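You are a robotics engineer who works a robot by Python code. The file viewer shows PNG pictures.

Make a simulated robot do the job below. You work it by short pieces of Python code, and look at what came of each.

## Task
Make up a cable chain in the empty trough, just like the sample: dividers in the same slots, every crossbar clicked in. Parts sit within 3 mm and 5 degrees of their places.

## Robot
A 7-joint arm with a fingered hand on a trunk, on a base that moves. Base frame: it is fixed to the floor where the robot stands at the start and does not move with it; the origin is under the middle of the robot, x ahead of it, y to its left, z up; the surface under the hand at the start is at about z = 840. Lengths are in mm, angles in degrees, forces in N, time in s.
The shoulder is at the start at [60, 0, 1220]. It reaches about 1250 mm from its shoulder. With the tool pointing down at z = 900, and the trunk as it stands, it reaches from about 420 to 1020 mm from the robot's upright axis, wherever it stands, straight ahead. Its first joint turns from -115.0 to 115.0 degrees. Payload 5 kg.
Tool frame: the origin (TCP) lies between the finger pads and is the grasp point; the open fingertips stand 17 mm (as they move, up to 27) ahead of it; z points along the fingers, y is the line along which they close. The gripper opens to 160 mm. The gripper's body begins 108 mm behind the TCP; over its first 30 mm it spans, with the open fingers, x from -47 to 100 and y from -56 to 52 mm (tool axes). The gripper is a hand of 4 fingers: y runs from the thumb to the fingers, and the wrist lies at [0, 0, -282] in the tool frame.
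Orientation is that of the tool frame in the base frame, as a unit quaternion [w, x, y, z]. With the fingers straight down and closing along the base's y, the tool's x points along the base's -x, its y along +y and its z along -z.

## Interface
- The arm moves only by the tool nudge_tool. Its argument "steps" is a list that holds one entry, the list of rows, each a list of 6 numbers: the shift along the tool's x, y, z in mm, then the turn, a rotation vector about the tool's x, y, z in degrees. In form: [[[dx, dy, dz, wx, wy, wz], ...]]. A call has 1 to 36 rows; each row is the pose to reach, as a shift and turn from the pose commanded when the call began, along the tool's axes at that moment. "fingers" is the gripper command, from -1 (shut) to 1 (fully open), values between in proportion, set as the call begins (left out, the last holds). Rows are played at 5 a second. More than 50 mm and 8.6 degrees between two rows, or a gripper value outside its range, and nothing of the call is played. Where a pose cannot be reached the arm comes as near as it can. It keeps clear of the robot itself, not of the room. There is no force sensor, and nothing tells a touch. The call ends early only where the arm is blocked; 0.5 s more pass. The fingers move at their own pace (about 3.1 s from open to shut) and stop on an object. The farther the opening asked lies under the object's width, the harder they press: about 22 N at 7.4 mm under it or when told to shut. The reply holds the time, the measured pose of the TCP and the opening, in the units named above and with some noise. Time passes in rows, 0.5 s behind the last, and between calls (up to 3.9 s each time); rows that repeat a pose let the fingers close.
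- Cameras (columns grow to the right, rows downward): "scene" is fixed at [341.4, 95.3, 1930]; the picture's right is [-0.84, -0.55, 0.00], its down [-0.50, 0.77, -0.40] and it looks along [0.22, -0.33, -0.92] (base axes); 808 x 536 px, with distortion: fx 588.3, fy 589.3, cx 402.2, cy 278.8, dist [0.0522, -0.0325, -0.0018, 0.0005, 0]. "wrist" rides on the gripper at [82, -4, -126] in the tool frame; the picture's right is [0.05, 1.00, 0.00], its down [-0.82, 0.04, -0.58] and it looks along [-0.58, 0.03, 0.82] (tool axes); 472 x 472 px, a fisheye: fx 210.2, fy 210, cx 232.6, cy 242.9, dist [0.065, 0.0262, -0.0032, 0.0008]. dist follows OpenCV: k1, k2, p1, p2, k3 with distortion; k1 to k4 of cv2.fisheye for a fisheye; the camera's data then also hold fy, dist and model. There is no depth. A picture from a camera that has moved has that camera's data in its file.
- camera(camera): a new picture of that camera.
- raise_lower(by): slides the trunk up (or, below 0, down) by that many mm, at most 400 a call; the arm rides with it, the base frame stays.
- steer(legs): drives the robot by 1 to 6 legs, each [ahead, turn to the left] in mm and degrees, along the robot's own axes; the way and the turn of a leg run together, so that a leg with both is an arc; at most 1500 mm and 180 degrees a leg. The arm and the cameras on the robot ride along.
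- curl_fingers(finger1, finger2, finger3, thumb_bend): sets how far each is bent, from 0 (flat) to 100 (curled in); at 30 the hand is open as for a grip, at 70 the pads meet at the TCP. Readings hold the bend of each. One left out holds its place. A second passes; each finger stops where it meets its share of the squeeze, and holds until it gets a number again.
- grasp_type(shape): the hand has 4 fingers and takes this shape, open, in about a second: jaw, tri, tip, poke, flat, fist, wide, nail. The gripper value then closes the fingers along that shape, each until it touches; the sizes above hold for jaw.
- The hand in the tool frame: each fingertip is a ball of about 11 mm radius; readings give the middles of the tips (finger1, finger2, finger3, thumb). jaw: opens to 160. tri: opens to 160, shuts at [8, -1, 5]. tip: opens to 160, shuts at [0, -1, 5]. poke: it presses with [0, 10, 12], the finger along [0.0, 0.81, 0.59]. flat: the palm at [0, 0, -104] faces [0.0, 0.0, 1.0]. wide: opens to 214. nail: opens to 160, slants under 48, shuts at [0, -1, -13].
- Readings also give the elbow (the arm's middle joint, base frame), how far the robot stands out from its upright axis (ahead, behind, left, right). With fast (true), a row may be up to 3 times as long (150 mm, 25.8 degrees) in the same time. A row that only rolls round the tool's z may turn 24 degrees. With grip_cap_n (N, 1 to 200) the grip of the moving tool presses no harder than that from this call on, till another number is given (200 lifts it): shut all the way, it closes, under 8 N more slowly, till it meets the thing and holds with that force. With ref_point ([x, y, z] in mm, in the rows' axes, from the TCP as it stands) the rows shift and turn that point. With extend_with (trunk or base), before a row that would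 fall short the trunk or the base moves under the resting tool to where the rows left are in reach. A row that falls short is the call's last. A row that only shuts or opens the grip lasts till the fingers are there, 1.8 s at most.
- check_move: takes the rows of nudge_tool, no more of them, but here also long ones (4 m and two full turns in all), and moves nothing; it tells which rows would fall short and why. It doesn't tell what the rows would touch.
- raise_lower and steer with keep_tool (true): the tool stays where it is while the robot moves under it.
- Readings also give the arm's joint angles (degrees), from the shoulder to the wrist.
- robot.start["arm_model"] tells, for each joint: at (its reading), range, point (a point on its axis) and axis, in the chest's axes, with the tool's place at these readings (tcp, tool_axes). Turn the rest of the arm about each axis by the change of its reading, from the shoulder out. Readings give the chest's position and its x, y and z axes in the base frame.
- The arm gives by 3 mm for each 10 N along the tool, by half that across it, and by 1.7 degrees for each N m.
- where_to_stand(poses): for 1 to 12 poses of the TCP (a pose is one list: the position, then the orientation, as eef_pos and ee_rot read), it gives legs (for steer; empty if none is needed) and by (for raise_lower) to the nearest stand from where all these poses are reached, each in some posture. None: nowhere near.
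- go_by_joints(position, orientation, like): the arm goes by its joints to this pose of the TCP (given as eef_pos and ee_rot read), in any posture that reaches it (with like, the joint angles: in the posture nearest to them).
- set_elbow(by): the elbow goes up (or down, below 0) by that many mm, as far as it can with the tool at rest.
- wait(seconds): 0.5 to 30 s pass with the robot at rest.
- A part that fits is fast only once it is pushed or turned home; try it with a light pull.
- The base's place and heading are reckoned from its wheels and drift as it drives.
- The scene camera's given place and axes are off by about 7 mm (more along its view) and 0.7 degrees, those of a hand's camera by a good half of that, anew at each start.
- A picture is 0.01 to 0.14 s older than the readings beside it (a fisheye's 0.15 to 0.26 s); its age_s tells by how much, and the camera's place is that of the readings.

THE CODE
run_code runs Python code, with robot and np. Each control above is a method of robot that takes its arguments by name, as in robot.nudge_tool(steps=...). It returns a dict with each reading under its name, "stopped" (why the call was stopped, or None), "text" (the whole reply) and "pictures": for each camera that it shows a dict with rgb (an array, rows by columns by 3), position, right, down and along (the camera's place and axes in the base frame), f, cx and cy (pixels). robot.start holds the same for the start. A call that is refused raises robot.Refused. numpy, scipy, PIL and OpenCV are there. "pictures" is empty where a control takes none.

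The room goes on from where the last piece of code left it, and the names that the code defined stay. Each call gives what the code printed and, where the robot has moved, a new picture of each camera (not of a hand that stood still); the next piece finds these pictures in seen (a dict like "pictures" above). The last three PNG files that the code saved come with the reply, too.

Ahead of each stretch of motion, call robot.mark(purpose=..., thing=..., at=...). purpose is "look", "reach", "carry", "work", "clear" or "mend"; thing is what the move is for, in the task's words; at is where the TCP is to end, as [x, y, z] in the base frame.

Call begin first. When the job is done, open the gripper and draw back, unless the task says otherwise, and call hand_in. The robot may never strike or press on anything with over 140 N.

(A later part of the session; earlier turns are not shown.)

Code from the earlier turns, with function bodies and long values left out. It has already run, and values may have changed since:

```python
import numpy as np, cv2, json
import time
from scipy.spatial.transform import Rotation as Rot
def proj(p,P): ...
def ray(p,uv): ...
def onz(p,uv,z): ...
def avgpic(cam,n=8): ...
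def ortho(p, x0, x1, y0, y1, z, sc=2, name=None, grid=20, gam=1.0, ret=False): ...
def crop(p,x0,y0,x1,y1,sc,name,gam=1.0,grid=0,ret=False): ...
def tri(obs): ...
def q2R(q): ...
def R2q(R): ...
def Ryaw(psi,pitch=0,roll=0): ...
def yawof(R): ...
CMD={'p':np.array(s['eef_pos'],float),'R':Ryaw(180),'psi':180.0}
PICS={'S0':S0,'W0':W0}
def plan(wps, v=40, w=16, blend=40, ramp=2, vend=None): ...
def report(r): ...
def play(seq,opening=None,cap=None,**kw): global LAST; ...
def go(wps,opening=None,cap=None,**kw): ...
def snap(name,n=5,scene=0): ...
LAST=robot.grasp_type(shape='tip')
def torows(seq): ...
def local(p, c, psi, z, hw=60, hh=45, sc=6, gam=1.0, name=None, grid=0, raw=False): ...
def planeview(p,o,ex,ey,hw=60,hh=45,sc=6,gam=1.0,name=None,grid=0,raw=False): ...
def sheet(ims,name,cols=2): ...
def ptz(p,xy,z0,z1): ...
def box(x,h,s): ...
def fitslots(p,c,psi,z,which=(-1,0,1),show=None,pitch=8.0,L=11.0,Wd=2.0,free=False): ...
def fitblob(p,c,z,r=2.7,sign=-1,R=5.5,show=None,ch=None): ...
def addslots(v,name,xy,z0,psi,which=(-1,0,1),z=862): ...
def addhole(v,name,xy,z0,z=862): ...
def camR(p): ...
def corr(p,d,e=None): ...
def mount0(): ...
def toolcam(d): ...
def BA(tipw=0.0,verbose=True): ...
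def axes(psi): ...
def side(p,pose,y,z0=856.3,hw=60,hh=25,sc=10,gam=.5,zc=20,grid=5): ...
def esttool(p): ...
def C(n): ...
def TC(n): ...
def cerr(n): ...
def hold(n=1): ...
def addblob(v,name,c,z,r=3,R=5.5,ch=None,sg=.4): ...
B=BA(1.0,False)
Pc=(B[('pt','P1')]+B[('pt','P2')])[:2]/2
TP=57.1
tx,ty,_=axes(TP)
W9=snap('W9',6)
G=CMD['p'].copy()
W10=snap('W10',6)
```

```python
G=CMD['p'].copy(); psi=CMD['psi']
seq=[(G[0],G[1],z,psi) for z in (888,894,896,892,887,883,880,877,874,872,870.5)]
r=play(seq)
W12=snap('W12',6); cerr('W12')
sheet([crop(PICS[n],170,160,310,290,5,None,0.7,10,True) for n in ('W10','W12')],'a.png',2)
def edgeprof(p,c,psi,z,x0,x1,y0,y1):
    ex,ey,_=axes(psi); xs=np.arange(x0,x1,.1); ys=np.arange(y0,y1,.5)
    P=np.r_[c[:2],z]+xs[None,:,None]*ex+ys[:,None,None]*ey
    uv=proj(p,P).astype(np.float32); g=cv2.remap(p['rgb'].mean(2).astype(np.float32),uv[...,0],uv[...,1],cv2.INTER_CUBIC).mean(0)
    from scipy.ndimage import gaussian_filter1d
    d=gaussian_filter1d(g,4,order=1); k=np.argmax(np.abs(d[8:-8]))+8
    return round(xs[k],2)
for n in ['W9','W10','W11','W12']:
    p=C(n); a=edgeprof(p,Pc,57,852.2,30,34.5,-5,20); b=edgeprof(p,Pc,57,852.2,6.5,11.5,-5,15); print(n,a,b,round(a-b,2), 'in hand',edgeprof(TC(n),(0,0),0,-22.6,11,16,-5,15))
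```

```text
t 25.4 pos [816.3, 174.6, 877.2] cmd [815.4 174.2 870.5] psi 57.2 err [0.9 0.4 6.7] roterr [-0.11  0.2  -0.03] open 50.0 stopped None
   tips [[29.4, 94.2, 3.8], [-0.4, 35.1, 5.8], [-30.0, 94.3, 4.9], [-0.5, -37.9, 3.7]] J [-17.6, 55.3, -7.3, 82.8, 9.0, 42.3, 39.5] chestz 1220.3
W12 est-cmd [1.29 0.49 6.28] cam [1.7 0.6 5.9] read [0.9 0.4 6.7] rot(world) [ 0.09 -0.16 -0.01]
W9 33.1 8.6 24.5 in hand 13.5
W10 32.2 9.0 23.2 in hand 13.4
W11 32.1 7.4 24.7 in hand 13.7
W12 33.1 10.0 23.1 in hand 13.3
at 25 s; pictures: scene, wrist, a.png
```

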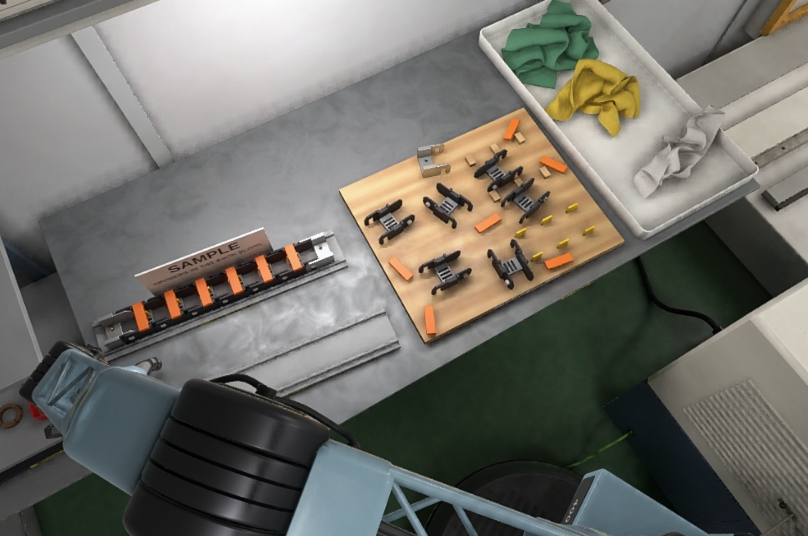

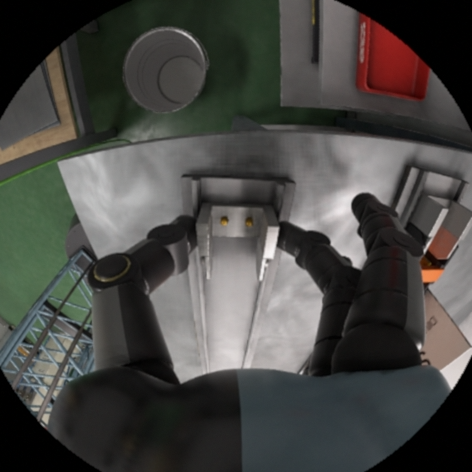

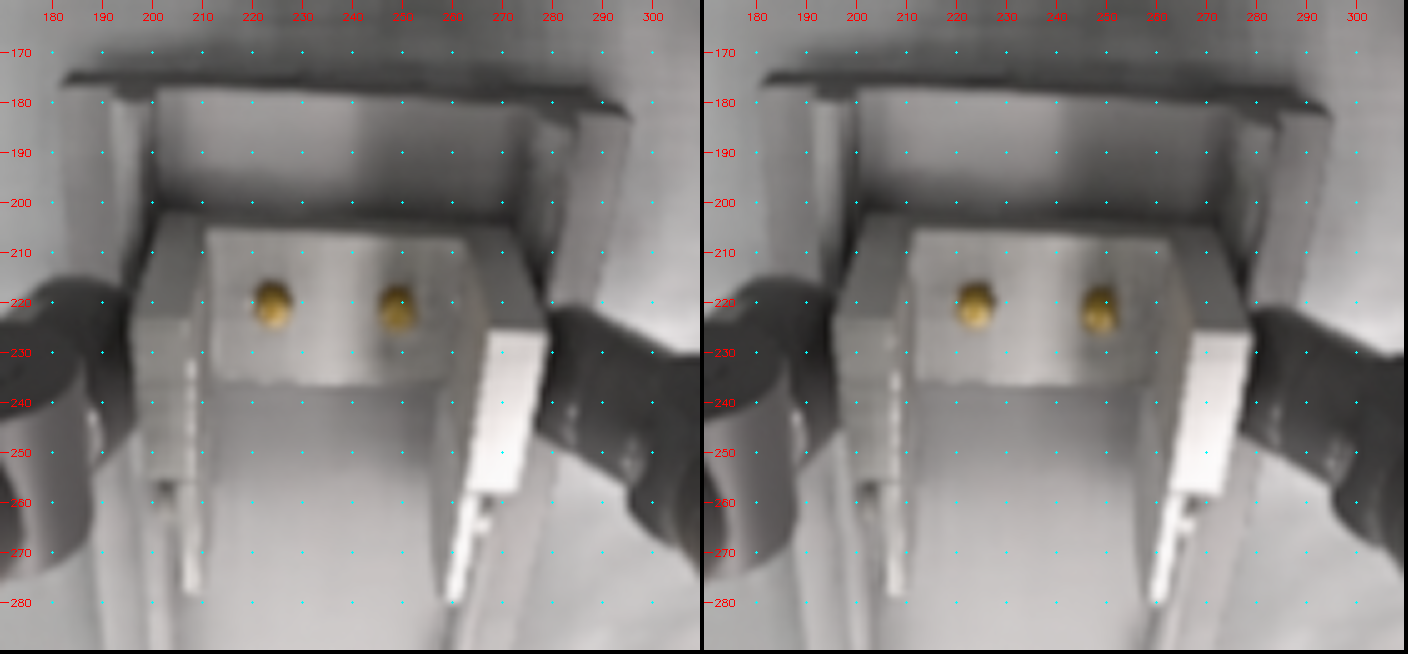

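```python
r=play([(G[0],G[1],z,psi) for z in (875,879,880.7)])
W13=snap('W13',8); cerr('W13')
for n in ['W12','W13']:
    p=C(n); a=edgeprof(p,Pc,57,852.2,30,34.5,-5,20); b=edgeprof(p,Pc,57,852.2,6.5,11.5,-5,15); print(n,a,b,round(a-b,2), 'in hand',edgeprof(TC(n),(0,0),0,-22.6,11,16,-5,15))
sheet([crop(PICS[n],170,160,310,290,5,None,0.7,10,True) for n in ('W12','W13')],'a.png',2)
```

```text
t 26.5 pos [815.6, 174.5, 879.5] cmd [815.4 174.2 880.7] psi 57.2 err [ 0.2  0.3 -1.2] roterr [-0.05  0.1  -0.03] open 50.0 stopped None
   tips [[29.4, 94.2, 3.8], [-0.4, 35.1, 5.8], [-30.0, 94.3, 4.9], [-0.5, -37.9, 3.7]] J [-17.7, 55.0, -7.3, 82.9, 9.0, 42.6, 39.6] chestz 1219.8
W13 est-cmd [ 0.28  1.04 -1.14] cam [ 0.4  1.8 -1.1] read [ 0.2  0.3 -1.2] rot(world) [ 0.03 -0.04 -0.03]
W12 33.1 10.0 23.1 in hand 13.3
W13 32.5 8.7 23.8 in hand 13.5
at 26 s; pictures: scene, wrist, a.png
```

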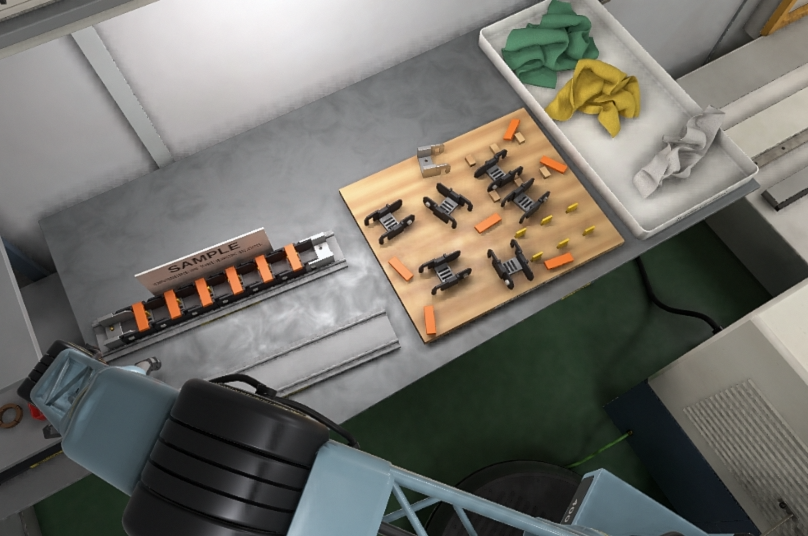

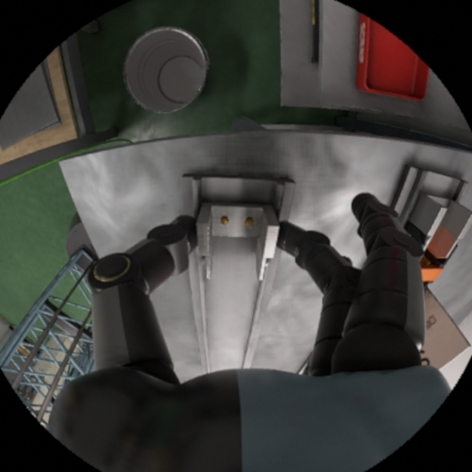

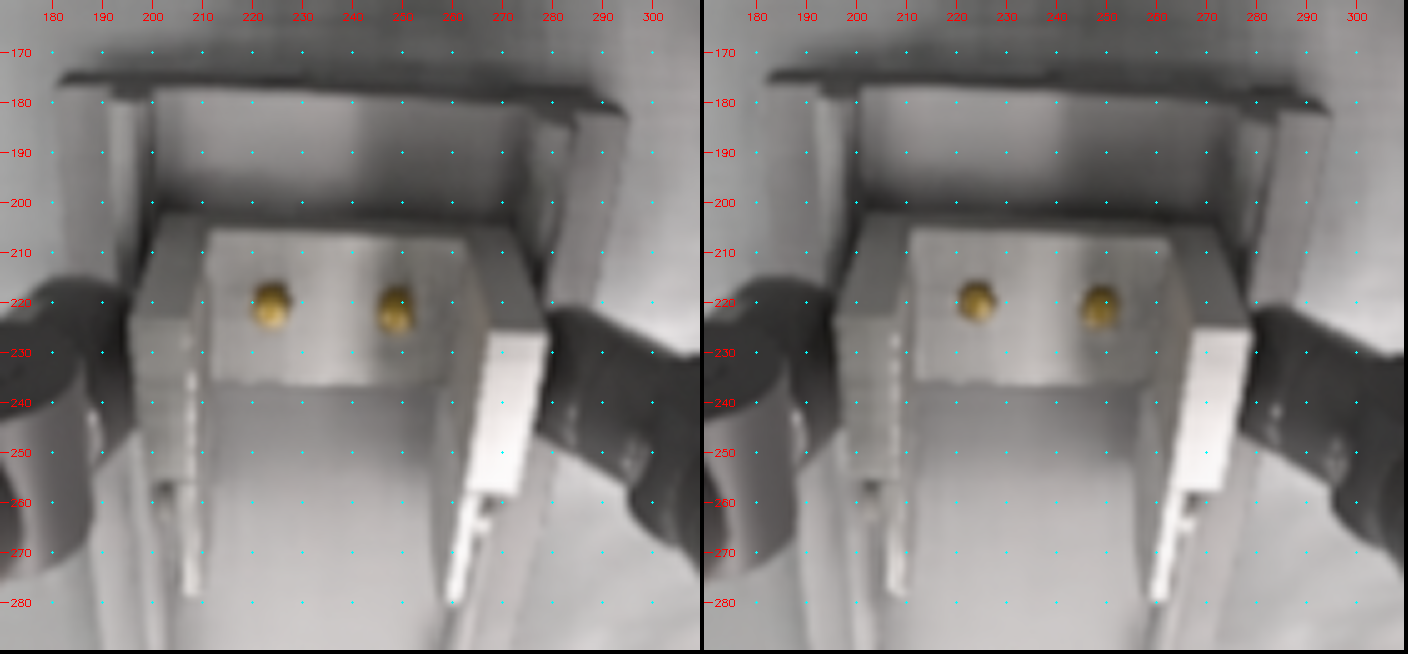

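```python
r=play([(G[0],G[1],z,psi) for z in (878,876.5)])
robot.mark(purpose='clear',thing='fixed-end bracket',at=[816,175,930])
r=play(hold(1),opening=76)
W14=snap('W14',6); cerr('W14')
La=B[('link','a')]; ex,ey,_=axes(La[2])
T=np.r_[La[:2],0]+16*ex-1*ey
robot.mark(purpose='reach',thing='link 1',at=[T[0],T[1],886])
r=go([(G[0],G[1],940,psi),(T[0]+5,T[1]+40,945,La[2]-1),(T[0],T[1],922,La[2])],blend=[25,30])
W15=snap('W15',6,scene=6); cerr('W15')
sheet([crop(W14,150,140,330,310,4,None,0.7,10,True),crop(W15,150,140,330,310,4,None,0.6,10,True)],'a.png',2)
crop(PICS['SW15'],85,300,215,460,7,'b.png',.7)
```

```text
t 27.0 pos [814.5, 174.8, 877.5] cmd [815.4 174.2 876.5] psi 57.2 err [-0.9  0.6  1. ] roterr [-0.05  0.1  -0.03] open 50.0 stopped None
   tips [[29.4, 94.2, 3.8], [-0.4, 35.1, 5.8], [-30.0, 94.3, 4.9], [-0.5, -37.9, 3.7]] J [-17.6, 55.2, -7.3, 82.9, 9.0, 42.4, 39.6] chestz 1219.8
t 28.6 pos [814.8, 175.1, 875.7] cmd [815.4 174.2 876.5] psi 57.2 err [-0.6  0.9 -0.8] roterr [-0.01  0.26 -0.19] open 75.1 stopped None
   tips [[30.3, 124.1, -13.7], [0.5, 47.6, 5.8], [-29.5, 123.9, -14.8], [0.0, -50.5, 4.7]] J [-17.6, 55.2, -7.2, 82.9, 9.0, 42.3, 39.5] chestz 1219.8
W14 est-cmd [ 0.57  1.58 -0.89] cam [ 1.8  2.3 -1. ] read [-0.6  0.9 -0.8] rot(world) [ 0.16 -0.1   0.1 ]
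t 32.5 pos [694.9, -365.6, 922.8] cmd [ 693.6 -368.4  922. ] psi 68.9 err [1.3 2.8 0.8] roterr [-0.13  0.19 -0.17] open 75.3 stopped None
   tips [[29.8, 125.5, -15.1], [0.5, 47.6, 5.8], [-30.4, 125.1, -15.0], [0.0, -50.5, 4.7]] J [28.0, 47.8, -3.1, 91.4, 4.0, 40.9, -12.2] chestz 1219.8
W15 est-cmd [1.49 2.74 0.37] cam [ 1.7  2.7 -0.1] read [1.3 2.8 0.8] rot(world) [ 0.15 -0.15  0.21]
at 32 s; pictures: scene, wrist, a.png, b.png
```

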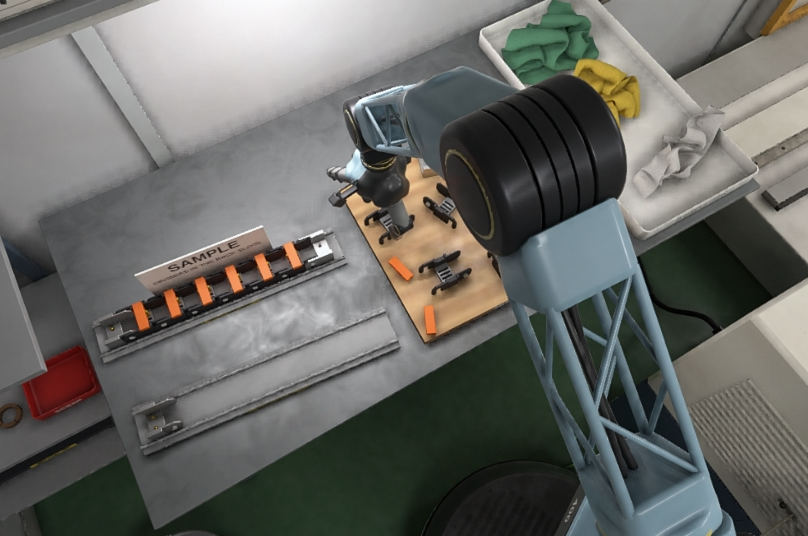

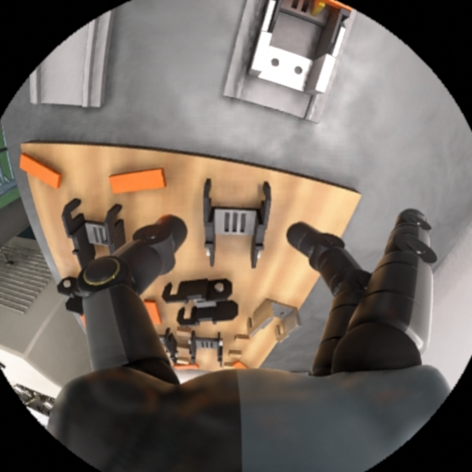

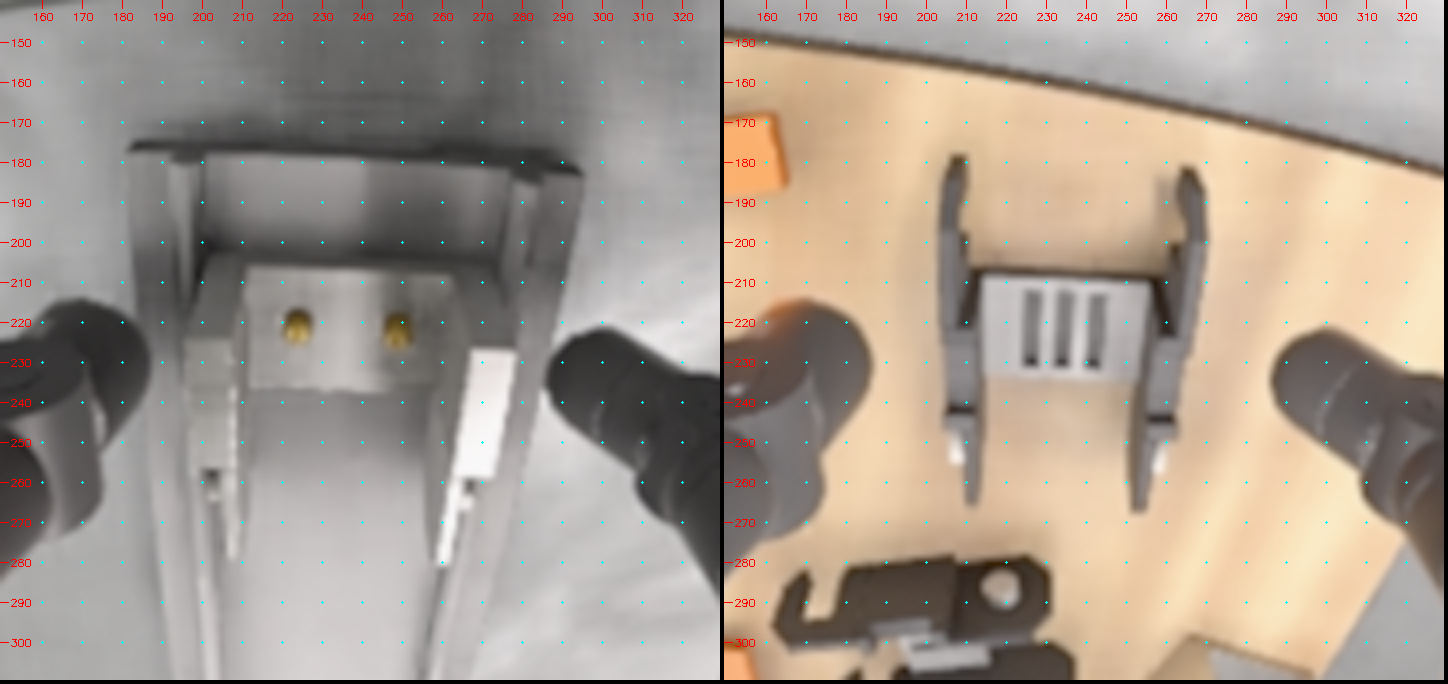

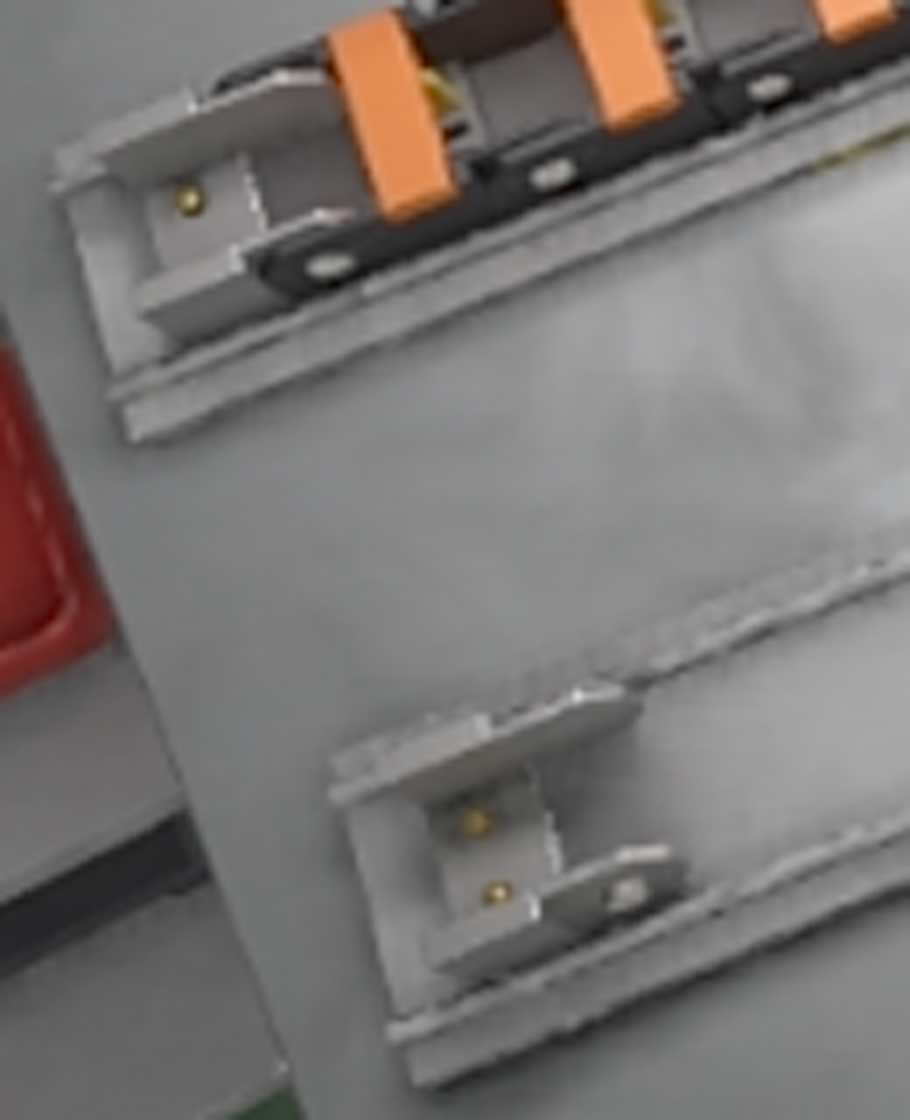

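```python
import scipy.sparse as sp
from scipy.spatial import ConvexHull
def prism(poly,y0,y1,merge=None):
    poly=np.array(poly,float); y0,y1=min(y0,y1),max(y0,y1); c=poly.mean(0); N=[];D=[]
    for i in range(len(poly)):
        a,b=poly[i],poly[(i+1)%len(poly)]; n=np.array([b[1]-a[1],a[0]-b[0]]); n/=np.linalg.norm(n)
        if n@(a-c)<0: n=-n
        N.append([n[0],0,n[1]]); D.append(n@a)
    N+=[[0,-1,0],[0,1,0]]; D+=[-y0,y1]
    V=np.array([[x,y,z] for x,z in poly for y in (y0,y1)])
    ids=np.arange(len(N)) if merge is None else np.array(merge)
    return dict(N=np.array(N,np.float32),D=np.array(D,np.float32),V=V,ids=ids)
def bx(x0,x1,y0,y1,z0,z1): return prism([(x0,z0),(x1,z0),(x1,z1),(x0,z1)],y0,y1)
def cyl(x,z,r,y0,y1): return prism([(x+r*np.cos(a),z+r*np.sin(a)) for a in np.arange(12)*np.pi/6],y0,y1,[0,0,1,1,2,2,3,3,4,4,5,5,6,7])
def cylz(x,y,r,z0,z1):
    A=np.arange(12)*np.pi/6; N=[[np.cos(a),np.sin(a),0] for a in A]+[[0,0,-1],[0,0,1]]; D=[r+x*np.cos(a)+y*np.sin(a) for a in A]+[-z0,z1]
    V=np.array([[x+r*1.04*np.cos(a),y+r*1.04*np.sin(a),z] for a in A for z in (z0,z1)])
    return dict(N=np.array(N,np.float32),D=np.array(D,np.float32),V=V,ids=np.array([0]*12+[1,2]))
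LP=dict(H=32,yi=20,yio=23,yoi=24.2,yo=27.3,xb=14.5,xe=45,ch=8,seat=26,xs=9.7,fl=8,sd=6,sl=11,sw=2,pr=5,py=27,hs=5.7,ht=21.7,xp=30)
def linkmodel(q):
    H,xe,ch,xb=q['H'],q['xe'],q['ch'],q['xb']; M=[]
    for g in (-1,1):
        M.append(prism([(-xb,0),(-xb,H),(-xe+ch,H),(-xe,H-ch),(-xe,ch),(-xe+ch,0)],g*q['yi'],g*q['yio']))
        M.append(cyl(-q['xp'],H/2,q['pr'],g*q['yio'],g*q['py']))
        M.append(bx(-xb,-q['xs'],g*q['yi'],g*q['yo'],0,H)); M.append(bx(q['xs'],xb,g*q['yi'],g*q['yo'],0,H)); M.append(bx(-q['xs'],q['xs'],g*q['yi'],g*q['yo'],0,q['seat']))
        a,b=q['xp']-q['hs'],q['xp']+q['hs']
        M.append(bx(xb,a,g*q['yoi'],g*q['yo'],0,H)); M.append(bx(a,b,g*q['yoi'],g*q['yo'],q['ht'],H))
        M.append(prism([(b,0),(xe-ch+.01,0),(xe,ch),(xe,H-ch),(xe-ch+.01,H),(b,H)],g*q['yoi'],g*q['yo']))
    f,sl,sw=q['fl'],q['sl'],q['sw']
    M.append(bx(-xb,-sl,-q['yi'],q['yi'],0,f)); M.append(bx(sl,xb,-q['yi'],q['yi'],0,f))
    for a,b in [(-q['yi'],-8-sw),(-8+sw,-sw),(sw,8-sw),(8+sw,q['yi'])]: M.append(bx(-sl,sl,a,b,0,f))
    for k in (-8,0,8): M.append(bx(-sl,sl,k-sw,k+sw,0,f-q['sd']))
    return M
def poseR(x): return Rot.from_euler('ZYX',x[3:6],degrees=True).as_matrix()   # x,y,z,yaw,pitch,roll
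class View:
    def __init__(s,p,objs,pad=4,ss=3,sig=0.85,bg=7,mask=None,roi=None):
        s.p=p; s.ss=ss; s.sig=sig
        hulls=[proj(p,m['V']@poseR(x).T+x[:3]) for M,x in (roi or objs) for m in M]
        uv=np.concatenate(hulls); h,w=p['rgb'].shape[:2]
        s.x0,s.y0=np.maximum(np.floor(uv.min(0)-pad-3).astype(int),0); s.x1,s.y1=np.minimum(np.ceil(uv.max(0)+pad+4).astype(int),[w,h])
        s.w,s.h=s.x1-s.x0,s.y1-s.y0
        m=np.zeros((s.h,s.w),np.uint8)
        for u in hulls: cv2.fillConvexPoly(m,cv2.convexHull(np.round(u-[s.x0,s.y0]).astype(np.int32)),1)
        m=cv2.dilate(m,cv2.getStructuringElement(cv2.MORPH_ELLIPSE,(2*pad+1,2*pad+1)))>0
        if mask is not None: m&=~mask[s.y0:s.y1,s.x0:s.x1]
        m&=p['rgb'][s.y0:s.y1,s.x0:s.x1].mean(2)>4
        s.m=m; s.I=p['rgb'][s.y0:s.y1,s.x0:s.x1][m]
        rs=np.random.RandomState(0)
        U,V=np.meshgrid((np.arange(s.w*ss)+.5)/ss-.5,(np.arange(s.h*ss)+.5)/ss-.5)
        U=U+rs.uniform(-.5,.5,U.shape)/ss; V=V+rs.uniform(-.5,.5,V.shape)/ss
        s.d=ray(p,np.stack([U+s.x0,V+s.y0],-1).reshape(-1,2)).reshape(U.shape+(3,)).astype(np.float32)
        s.U,s.V,s.bg=U,V,bg
    def ids(s,objs):
        T=np.full(s.U.shape,1e9,np.float32); ID=np.zeros(s.U.shape,np.int32); k=0
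        for M,x in objs:
            R=poseR(x); o=(R.T@(np.array(s.p['position'])-x[:3])).astype(np.float32)
            for m in M:
                k+=1
                V=m['V']; V=np.concatenate([V,(V+np.roll(V,2,0))/2]); uv=proj(s.p,V@R.T+x[:3])-[s.x0,s.y0]
                a=np.maximum(((uv.min(0)-1.5)*s.ss).astype(int),0); b=np.maximum(((uv.max(0)+2.5)*s.ss).astype(int),0)
                sl=(slice(a[1],b[1]),slice(a[0],b[0])); d=s.d[sl]
                if d.size==0: continue
                num=m['D']-m['N']@o; den=d@(m['N']@R.T.astype(np.float32)).T
                with np.errstate(all='ignore'): t=num/den
                te=np.where(den<0,t,-1e9); f=te.argmax(-1); te=te.max(-1); tx_=np.where(den>0,t,1e9).min(-1)
                hit=(te<tx_)&(te>0)&(te<T[sl])
                T[sl][hit]=te[hit]; ID[sl][hit]=(k*16+m['ids'][f])[hit]
        return ID
    def down(s,a):
        a=cv2.resize(a.astype(np.float32),(s.w,s.h),interpolation=cv2.INTER_AREA)
        return cv2.GaussianBlur(a,(0,0),s.sig)
    def basis(s,ID):
        s.keys=np.unique(ID); s.keys=s.keys[s.keys>0]
        gw=int(s.w//s.bg)+3; gh=int(s.h//s.bg)+3; s.g=(gh,gw)
        gu=(s.U+1)/s.bg; gv=(s.V+1)/s.bg; iu=gu.astype(int); iv=gv.astype(int); fu=gu-iu; fv=gv-iv
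        n=s.U.size; r=np.arange(n)
        s.Bg=sp.csr_matrix((np.concatenate([((1-fu)*(1-fv)).ravel(),(fu*(1-fv)).ravel(),((1-fu)*fv).ravel(),(fu*fv).ravel()]),(np.tile(r,4),np.concatenate([(iv*gw+iu).ravel(),(iv*gw+iu+1).ravel(),((iv+1)*gw+iu).ravel(),((iv+1)*gw+iu+1).ravel()]))),shape=(n,gh*gw))
        lut=np.zeros(ID.max()+1,int); lut[s.keys]=np.arange(len(s.keys)); f=ID.ravel(); fg=f>0; j=lut[f[fg]]; K=len(s.keys)
        cnt=np.bincount(j,minlength=K); s.cu=np.bincount(j,s.U.ravel()[fg])/cnt; s.cv=np.bincount(j,s.V.ravel()[fg])/cnt
        F=sp.csr_matrix((np.concatenate([np.ones(len(j)),(s.U.ravel()[fg]-s.cu[j])/30,(s.V.ravel()[fg]-s.cv[j])/30]),(np.tile(r[fg],3),np.concatenate([j,j+K,j+2*K]))),shape=(n,3*K))
        A=sp.hstack([F,sp.diags((~fg).astype(float))@s.Bg]).tocsr()
        if not hasattr(s,'Dn'):
            def op(L):
                P=np.kron(np.eye(L),np.ones((1,s.ss))/s.ss); G=cv2.GaussianBlur(np.eye(L),(1,0),sigmaX=1e-3,sigmaY=s.sig); X=G@P; X[X<2e-3]=0; return sp.csr_matrix(X/X.sum(1,keepdims=True))
            s.Dn=sp.kron(op(s.h),op(s.w)).tocsr()[s.m.ravel()]
        s.K=K; return (s.Dn@A).toarray()
    def render(s,ID,c):
        K=s.K; f=ID.ravel(); lut=-np.ones(max(f.max(),s.keys.max())+1,int); lut[s.keys]=np.arange(K); j=lut[f]
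        out=s.Bg@c[3*K:]; ok=j>=0; jj=j[ok]
        out[ok]=c[jj]+c[K+jj]*((s.U.ravel()[ok]-s.cu[jj])/30)[:,None]+c[2*K+jj]*((s.V.ravel()[ok]-s.cv[jj])/30)[:,None]
        new=(f>0)&~ok; out[new]=s.last[new] if hasattr(s,'last') else 60
        return out
    def reg(s):
        gh,gw=s.g; K=s.K; n=3*K+gh*gw
        Dv=sp.kron(sp.diags([-1,1],[0,1],shape=(gh-1,gh)),sp.eye(gw)); Dh=sp.kron(sp.eye(gh),sp.diags([-1,1],[0,1],shape=(gw-1,gw)))
        L=np.zeros((n,n)); L[3*K:,3*K:]=0.15*(Dv.T@Dv+Dh.T@Dh).toarray(); L[np.arange(K),np.arange(K)]=0.03; L[np.arange(K,3*K),np.arange(K,3*K)]=0.3
        return L+1e-6*np.eye(n)
def fitmodel(mk,x0,steps,pics,prior=None,its=6,show=None,verbose=False,masks=None,roi=None,**kw):
    # mk(x,i) -> list of (model,pose) in picture i
    x=np.array(x0,float); steps=np.array(steps,float); free=np.nonzero(steps)[0]
    Vs=[View(p,mk(x,i),mask=None if masks is None else masks[i],roi=None if roi is None else roi(x,i),**kw) for i,p in enumerate(pics)]
    for it in range(its+1):
        Hs=np.zeros((len(free),len(free))); gs=np.zeros(len(free)); rms=[]
        for i,v in enumerate(Vs):
            ID=v.ids(mk(x,i)); A=v.basis(ID); L=v.reg(); w=np.ones(len(A)); mu=v.I.mean(0); I=v.I-mu
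            for _ in range(2):
                Aw=A*w[:,None]; Ni=np.linalg.inv(Aw.T@A+L); c=Ni@(Aw.T@I); r=I-A@c
                if _==0: w=1/(1+(r**2).mean(1)/12**2)
            v.last=v.render(ID,c); rms.append(np.sqrt(np.mean(r**2))); v.fit=A@c+mu
            if it==its: continue
            J=[]
            for k in free:
                d=np.zeros(len(x)); d[k]=steps[k]
                Jk=v.Dn@(v.render(v.ids(mk(x+d,i)),c)-v.render(v.ids(mk(x-d,i)),c))/(2*steps[k])
                J.append(Jk-A@(Ni@(Aw.T@Jk)))
            J=np.array(J); Hs+=np.einsum('apc,bpc,p->ab',J,J,w,optimize=True)/30**2; gs+=np.einsum('apc,pc,p->a',J,r,w)/30**2
        if it==its: break
        if prior is not None:
            pw=1/np.array(prior,float)[free]**2; Hs+=np.diag(pw); gs+=pw*(np.array(x0)[free]-x[free])
        dx=np.linalg.solve(Hs+1e-3*np.eye(len(free)),gs)*1.15; dx=np.clip(dx,-4*steps[free],4*steps[free]); x[free]+=dx
        sd=np.sqrt(np.diag(np.linalg.inv(Hs+1e-3*np.eye(len(free)))))
        if verbose: print(it,np.round(rms,2),np.round(dx,2))
    if show is not None:
        for v in Vs:
            a=v.p['rgb'][v.y0:v.y1,v.x0:v.x1].copy(); b=np.zeros_like(a); b[v.m]=v.fit; d=np.zeros_like(a); d[v.m]=128+3*(v.I-v.fit)
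            im=np.concatenate([255*(np.clip(a,0,255)/255)**.6,255*(np.clip(b,0,255)/255)**.6,np.clip(d,0,255)],1); sc=1400/im.shape[1]
            show.append(np.clip(cv2.resize(im.astype(np.float32),None,fx=min(sc,6),fy=min(sc,6),interpolation=cv2.INTER_CUBIC),0,255).astype(np.uint8))
    S=np.zeros(len(x)); 
    if its: S[free]=sd
    return x,S,np.round(rms,2)
ZB=857.0
c,ps,_=fitslots(C('W15'),La[:2],La[2],864.5); print(c,ps)
LM=linkmodel(LP); sh=[]; t=time.time()
x,sd,rms=fitmodel(lambda x,i:[(LM,x)],[c[0],c[1],ZB,ps,0,0],[.3,.3,.5,.5,.7,.7],[C('W15')],prior=[2,2,2,2,2,2],show=sh,verbose=True,its=5)
print(x.round(2),sd.round(2),rms,time.time()-t); sheet(sh,'a.png',1)
```

```text
[ 686.13397815 -384.7758703 ] 69.16778266987659
0 [8.95] [ 0.24  0.97  1.7  -0.07 -0.33  0.24]
1 [7.33] [ 0.25  0.63  1.17 -0.06 -0.42 -0.13]
2 [6.62] [ 0.07  0.22  0.37  0.02 -0.17 -0.07]
3 [6.54] [ 0.03  0.12  0.19 -0.01 -0.09 -0.01]
4 [6.49] [ 0.03  0.09  0.12 -0.   -0.11 -0.01]
[ 6.8675e+02 -3.8275e+02  8.6055e+02  6.9050e+01 -1.1300e+00  3.0000e-02] [0.05 0.08 0.14 0.05 0.22 0.13] [6.46] 3.706892967224121
at 32 s; pictures: a.png
```

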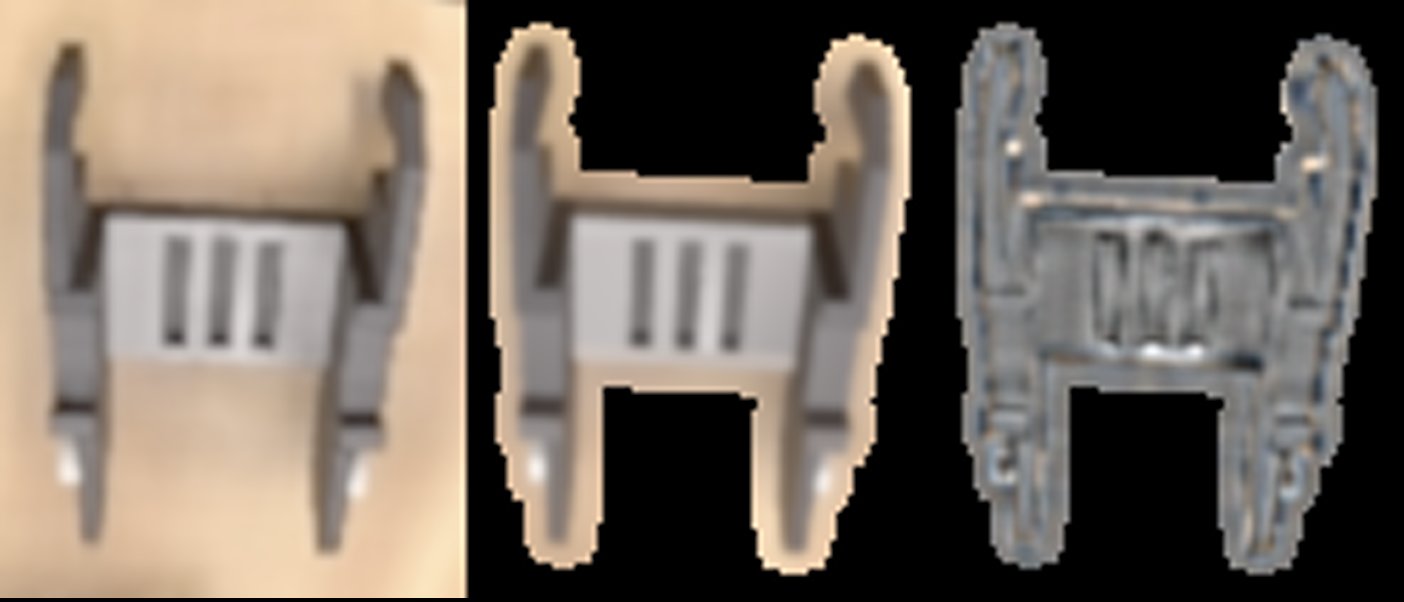

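```python
import inspect
def fitmodel(mk,x0,steps,pics,prior=None,its=6,show=None,verbose=False,masks=None,roi=None,dep=None,**kw):
    x=np.array(x0,float); steps=np.array(steps,float); free=np.nonzero(steps)[0]
    Vs=[View(p,mk(x,i),mask=None if masks is None else masks[i],roi=None if roi is None else roi(x,i),**kw) for i,p in enumerate(pics)]
    sd=0
    for it in range(its+1):
        Hs=np.zeros((len(free),len(free))); gs=np.zeros(len(free)); rms=[]
        for i,v in enumerate(Vs):
            ID=v.ids(mk(x,i)); A=v.basis(ID); L=v.reg(); w=np.ones(len(A)); mu=v.I.mean(0); I=v.I-mu
            for _ in range(2):
                Aw=A*w[:,None]; Ni=np.linalg.inv(Aw.T@A+L); c=Ni@(Aw.T@I); r=I-A@c
                if _==0: w=1/(1+(r**2).mean(1)/12**2)
            v.last=v.render(ID,c); rms.append(np.sqrt(np.mean(r**2))); v.fit=A@c+mu
            if it==its: continue
            J=[]
            for k in free:
                if dep is not None and not dep(k,i): J.append(np.zeros_like(r)); continue
                d=np.zeros(len(x)); d[k]=steps[k]
                Jk=v.Dn@(v.render(v.ids(mk(x+d,i)),c)-v.render(v.ids(mk(x-d,i)),c))/(2*steps[k])
                J.append(Jk-A@(Ni@(Aw.T@Jk)))
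            J=(np.array(J)*np.sqrt(w)[None,:,None]).reshape(len(free),-1); Hs+=J@J.T/30**2; gs+=J@(r*np.sqrt(w)[:,None]).ravel()/30**2
        if it==its: break
        if prior is not None:
            pw=1/np.array(prior,float)[free]**2; Hs+=np.diag(pw); gs+=pw*(np.array(x0)[free]-x[free])
        dx=np.linalg.solve(Hs+1e-3*np.eye(len(free)),gs)*1.25; dx*=min(1,(5*steps[free]/np.maximum(np.abs(dx),1e-9)).min()); x[free]+=dx
        sd=np.sqrt(np.diag(np.linalg.inv(Hs+1e-3*np.eye(len(free)))))
        if verbose: print(it,np.round(rms,2),np.round(np.abs(dx).max(),2))
    if show is not None:
        for v in Vs:
            a=v.p['rgb'][v.y0:v.y1,v.x0:v.x1].copy(); b=np.zeros_like(a); b[v.m]=v.fit; d=np.zeros_like(a); d[v.m]=128+3*(v.I-v.fit)
            im=np.concatenate([255*(np.clip(a,0,255)/255)**.6,255*(np.clip(b,0,255)/255)**.6,np.clip(d,0,255)],1); sc=1400/im.shape[1]
            show.append(np.clip(cv2.resize(im.astype(np.float32),None,fx=min(sc,6),fy=min(sc,6),interpolation=cv2.INTER_CUBIC),0,255).astype(np.uint8))
    S=np.zeros(len(x)); S[free]=sd
    return x,S,np.round(rms,2)
np.set_printoptions(suppress=True,linewidth=200)
LP['fl']=6.5; LP['sd']=4.5
keys=list(LP); nk=len(keys)
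VL=[('W15','a'),('W2','a'),('W3','a'),('W2','d'),('W1','c')]
x0=[LP[k] for k in keys]; st=[.25]*nk; pr=[1.5]*nk; st[keys.index('xp')]=0
for v,l in VL:
    L=B[('link',l)]; x0+=[L[0],L[1],858,L[2],0,0]; st+=[.3,.3,.4,.5,0,0]; pr+=[1,1,1,2,1,1]
mk=lambda x,i:[(linkmodel(dict(zip(keys,x[:nk]))),x[nk+6*i:nk+6*i+6])]
t=time.time(); sh=[]
x,sd,rms=fitmodel(mk,x0,st,[C(v) for v,l in VL],prior=pr,its=5,show=sh,verbose=True,dep=lambda k,i:k<nk or (k-nk)//6==i,sig=.75)
print({k:(round(a,2),round(b,2)) for k,a,b in zip(keys,x,sd)}); print(x[nk:].reshape(-1,6).round(2),time.time()-t)
sheet(sh[:3],'a.png',1); XL=x.copy()
```

```text
0 [13.13 10.02  8.35  6.23  6.38] 0.58
1 [10.07  7.7   6.75  5.38  5.13] 0.46
2 [6.92 7.44 6.54 5.24 5.07] 0.36
3 [5.56 7.53 6.44 5.2  5.04] 0.17
4 [5.32 7.48 6.4  5.22 5.01] 0.12
{'H': (np.float64(33.02), np.float64(0.09)), 'yi': (np.float64(20.11), np.float64(0.03)), 'yio': (np.float64(23.2), np.float64(0.04)), 'yoi': (np.float64(24.24), np.float64(0.04)), 'yo': (np.float64(27.87), np.float64(0.03)), 'xb': (np.float64(14.05), np.float64(0.04)), 'xe': (np.float64(44.65), np.float64(0.07)), 'ch': (np.float64(7.75), np.float64(0.12)), 'seat': (np.float64(26.85), np.float64(0.14)), 'xs': (np.float64(9.53), np.float64(0.06)), 'fl': (np.float64(7.04), np.float64(0.07)), 'sd': (np.float64(5.2), np.float64(0.46)), 'sl': (np.float64(11.07), np.float64(0.05)), 'sw': (np.float64(2.14), np.float64(0.03)), 'pr': (np.float64(5.1), np.float64(0.06)), 'py': (np.float64(27.8), np.float64(0.1)), 'hs': (np.float64(6.04), np.float64(0.07)), 'ht': (np.float64(22.1), np.float64(0.16)), 'xp': (np.float64(30.0), np.float64(0.0))}
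[[ 686.42 -383.85  858.66   69.03    0.      0.  ]
 [ 686.85 -383.37  858.55   68.94    0.      0.  ]
 [ 687.48 -383.13  858.28   69.02    0.      0.  ]
 [ 609.79 -479.05  858.7   172.46    0.      0.  ]
 [ 433.18 -431.75  858.03  -31.65    0.      0.  ]] 79.46156454086304
at 32 s; pictures: a.png
```

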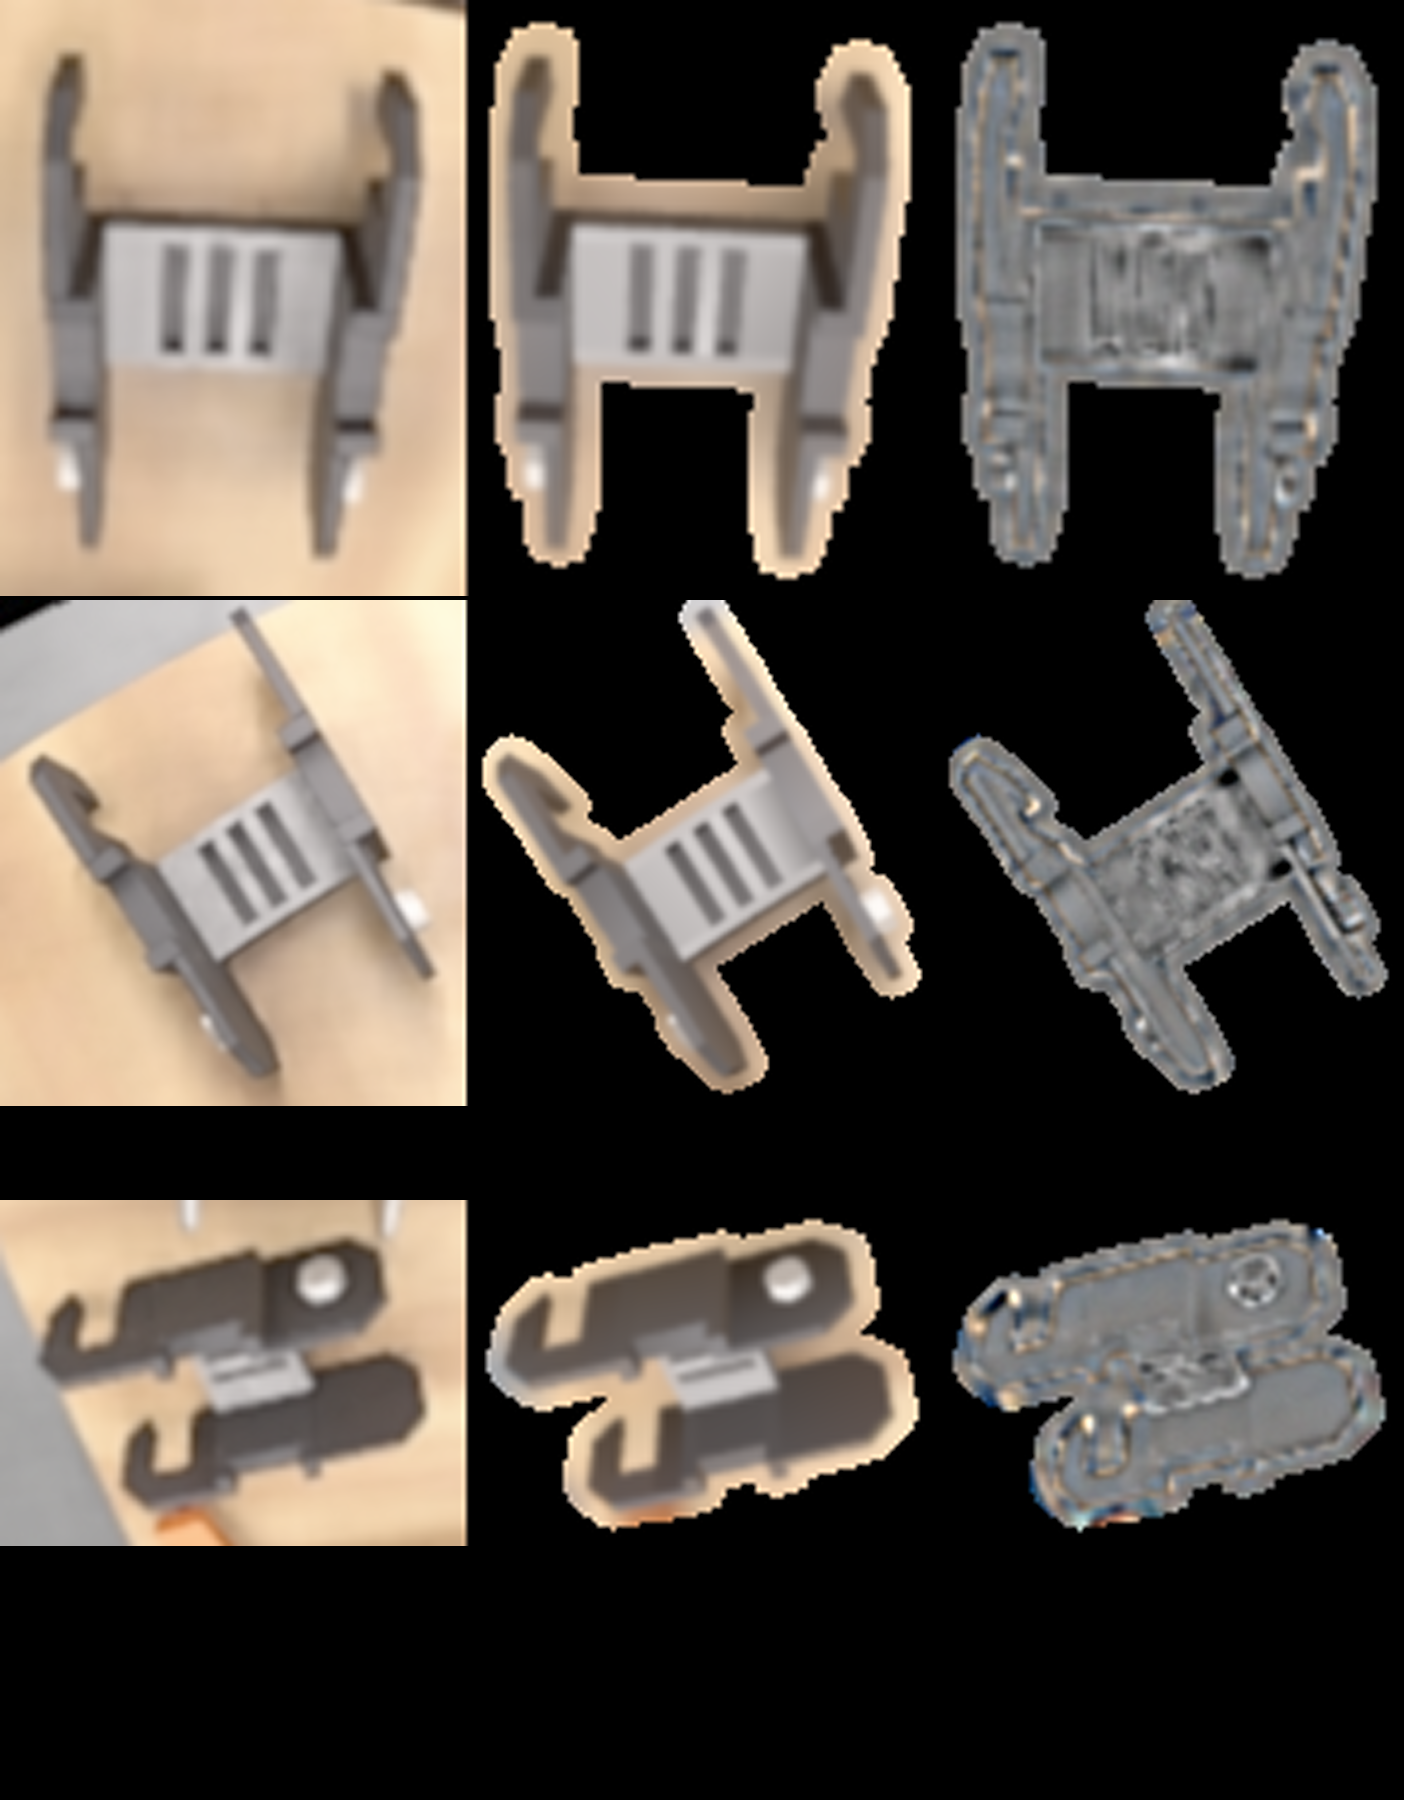

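```python
LP=dict(zip(keys,[float(v) for v in XL[:nk]])); LM=linkmodel(LP); ZB=858.4; ZT=852.1
def graspxy(L,dx,z,e,dy=-1.2):
    ex,ey,_=axes(L[2]); return np.r_[L[0],L[1],z]+dx*ex+dy*ey-e
def curl(f1,f2,f3,th):
    global LAST
    r=robot.curl_fingers(finger1=f1,finger2=f2,finger3=f3,thumb_bend=th); LAST=r; report(r); print('   bend',r['bend']); return r
e,er=cerr('W15'); L=(686.42,-383.85,69.03)
G=graspxy(L,16,ZB+27.5,e*np.array([1,1,0])+[0,0,-.4])
r=go([(G[0],G[1],G[2]+20,L[2]-er[2]),(*G,L[2]-er[2])],v=18,blend=10)
r=curl(0,64,0,64)
W16=snap('W16',6); cerr('W16')
def inhand(n,M,x0,show=None,its=5,pr=(3,2,2,3,4,2),**kw):
    x,sd,rms=fitmodel(lambda x,i:[(M,x)],x0,[.3,.3,.4,.5,.7,.7],[TC(n)],prior=pr,its=its,show=show,sig=.75,**kw)
    print(n,'in hand',x.round(2),'sd',sd.round(2),rms); return x
sh=[]; H1=inhand('W16',LM,[-16,1.2,-27.5,0,0,0],sh); sheet(sh,'a.png',1)
```

```text
W15 est-cmd [1.49 2.74 0.37] cam [ 1.7  2.7 -0.1] read [1.3 2.8 0.8] rot(world) [ 0.15 -0.15  0.21]
t 33.9 pos [693.1, -370.7, 886.2] cmd [ 691.8 -372.1  886.3] psi 68.8 err [ 1.3  1.4 -0.1] roterr [-0.16  0.03 -0.24] open 75.3 stopped None
   tips [[29.8, 125.5, -15.1], [0.5, 47.6, 5.8], [-30.4, 125.1, -15.0], [0.0, -50.5, 4.7]] J [28.4, 50.7, -3.0, 91.2, 4.1, 38.2, -12.6] chestz 1219.8
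t 35.0 pos [692.0, -370.9, 886.5] cmd [ 691.8 -372.1  886.3] psi 68.8 err [0.2 1.2 0.2] roterr [-0.22  0.12 -0.24] open 147.5 stopped None
   tips [[29.9, 125.4, -16.3], [0.6, 41.5, 8.8], [-30.3, 125.2, -15.5], [-0.3, -31.9, 6.4]] J [28.4, 50.6, -3.0, 91.3, 4.2, 38.1, -12.6] chestz 1219.8
   bend [0.0, 54.0, 0.0, 62.0]
W16 est-cmd [0.21 1.34 0.03] cam [ 0.2  1.5 -0.1] read [0.2 1.2 0.2] rot(world) [ 0.04 -0.23  0.25]
W16 in hand [-14.69   1.24 -27.3    0.07  -0.75  -0.17] sd [0.11 0.05 0.14 0.09 0.2  0.14] [16.57]
at 35 s; pictures: scene, wrist, a.png
```

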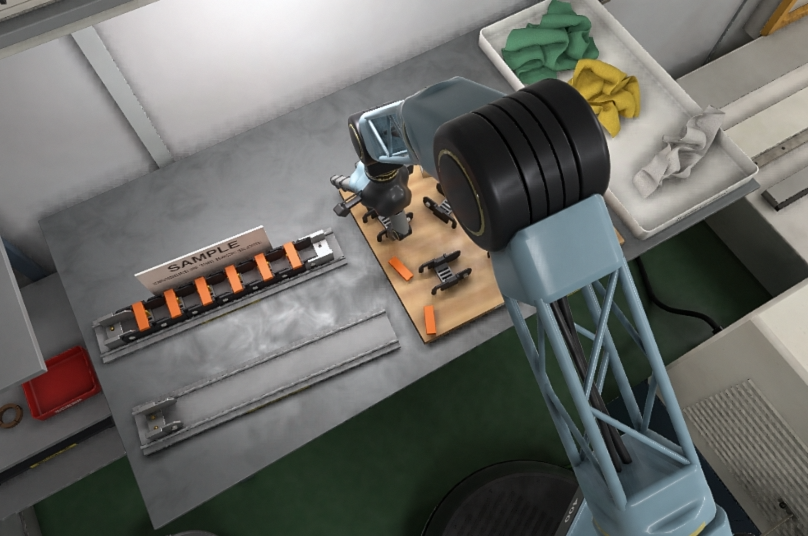

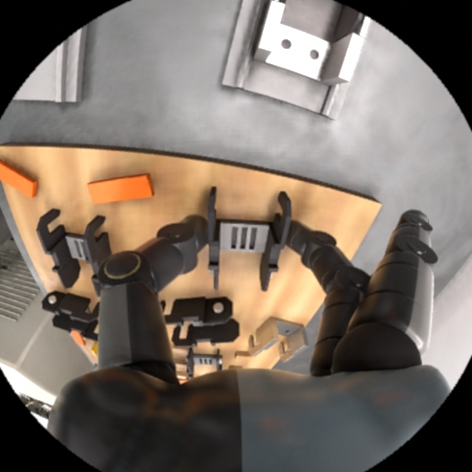

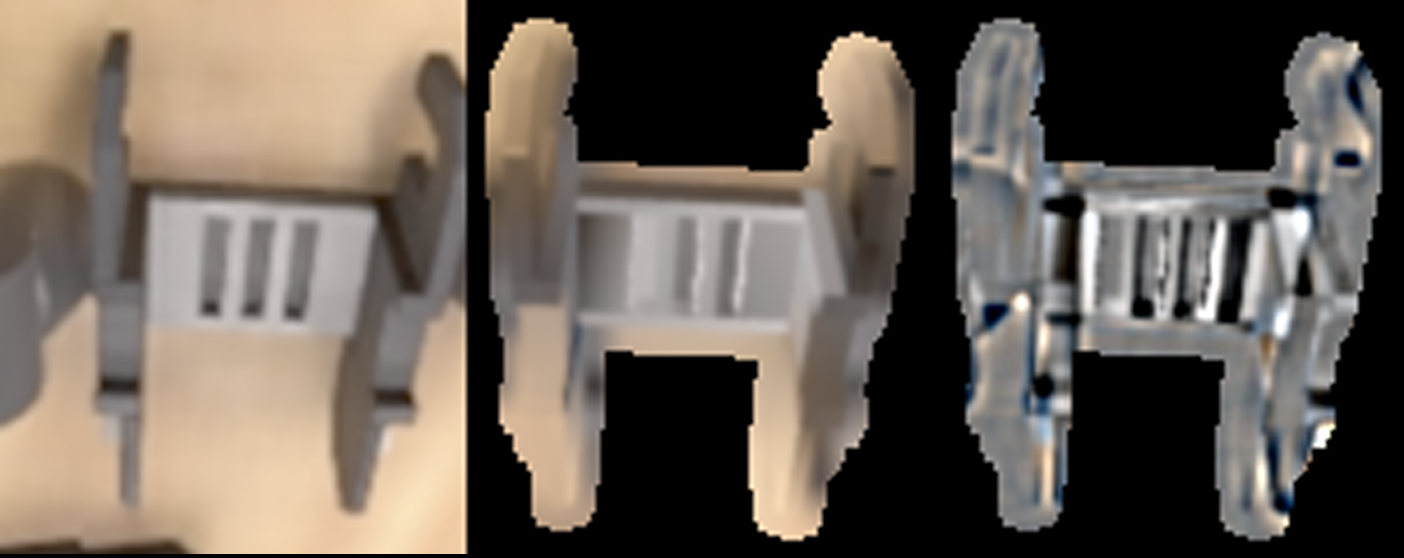

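```python
sh=[]; H1=inhand('W16',LM,[-15,-4.6,-28,0,0,0],sh,its=7)
TP=57.0; tx,ty,_=axes(TP)
def linkpos(k): return np.r_[Pc,ZT]-(62+60*(k-1))*tx
T=linkpos(1)-H1[0]*tx-H1[1]*ty
robot.mark(purpose='carry',thing='link 1',at=[T[0],T[1],880])
p=CMD['p']; A=T-14*tx
r=go([(p[0],p[1],945,CMD['psi']),(A[0]-12,A[1]-50,945,TP+1),(A[0]-1,A[1]-1.5,ZT+28+39,TP)],blend=[25,35])
W17=snap('W17',8); cerr('W17')
H2=inhand('W17',LM,H1,sh,its=5); sheet(sh,'a.png',1)
crop(W17,160,120,330,310,7,'b.png',0.6,grid=10)
```

```text
W16 in hand [-15.26  -5.37 -28.19  -1.08  -0.15   0.85] sd [0.08 0.04 0.1  0.06 0.16 0.11] [5.29]
t 38.7 pos [777.5, 129.9, 918.0] cmd [777.7 128.4 919.1] psi 57.0 err [-0.2  1.5 -1.1] roterr [-0.37  0.19 -0.23] open 146.7 stopped None
   tips [[29.9, 125.4, -16.3], [0.4, 42.6, 9.3], [-30.3, 125.2, -15.5], [-0.4, -30.6, 6.6]] J [-15.5, 47.8, -7.6, 92.4, 8.7, 40.0, 36.6] chestz 1219.8
W17 est-cmd [ 0.26  1.62 -0.85] cam [ 0.7  1.8 -0.6] read [-0.2  1.5 -1.1] rot(world) [-0.03 -0.31  0.19]
W17 in hand [-14.01  -5.59 -29.56  -1.06  -3.1    1.23] sd [0.08 0.04 0.11 0.05 0.17 0.1 ] [10.68]
at 39 s; pictures: scene, wrist, a.png, b.png
```

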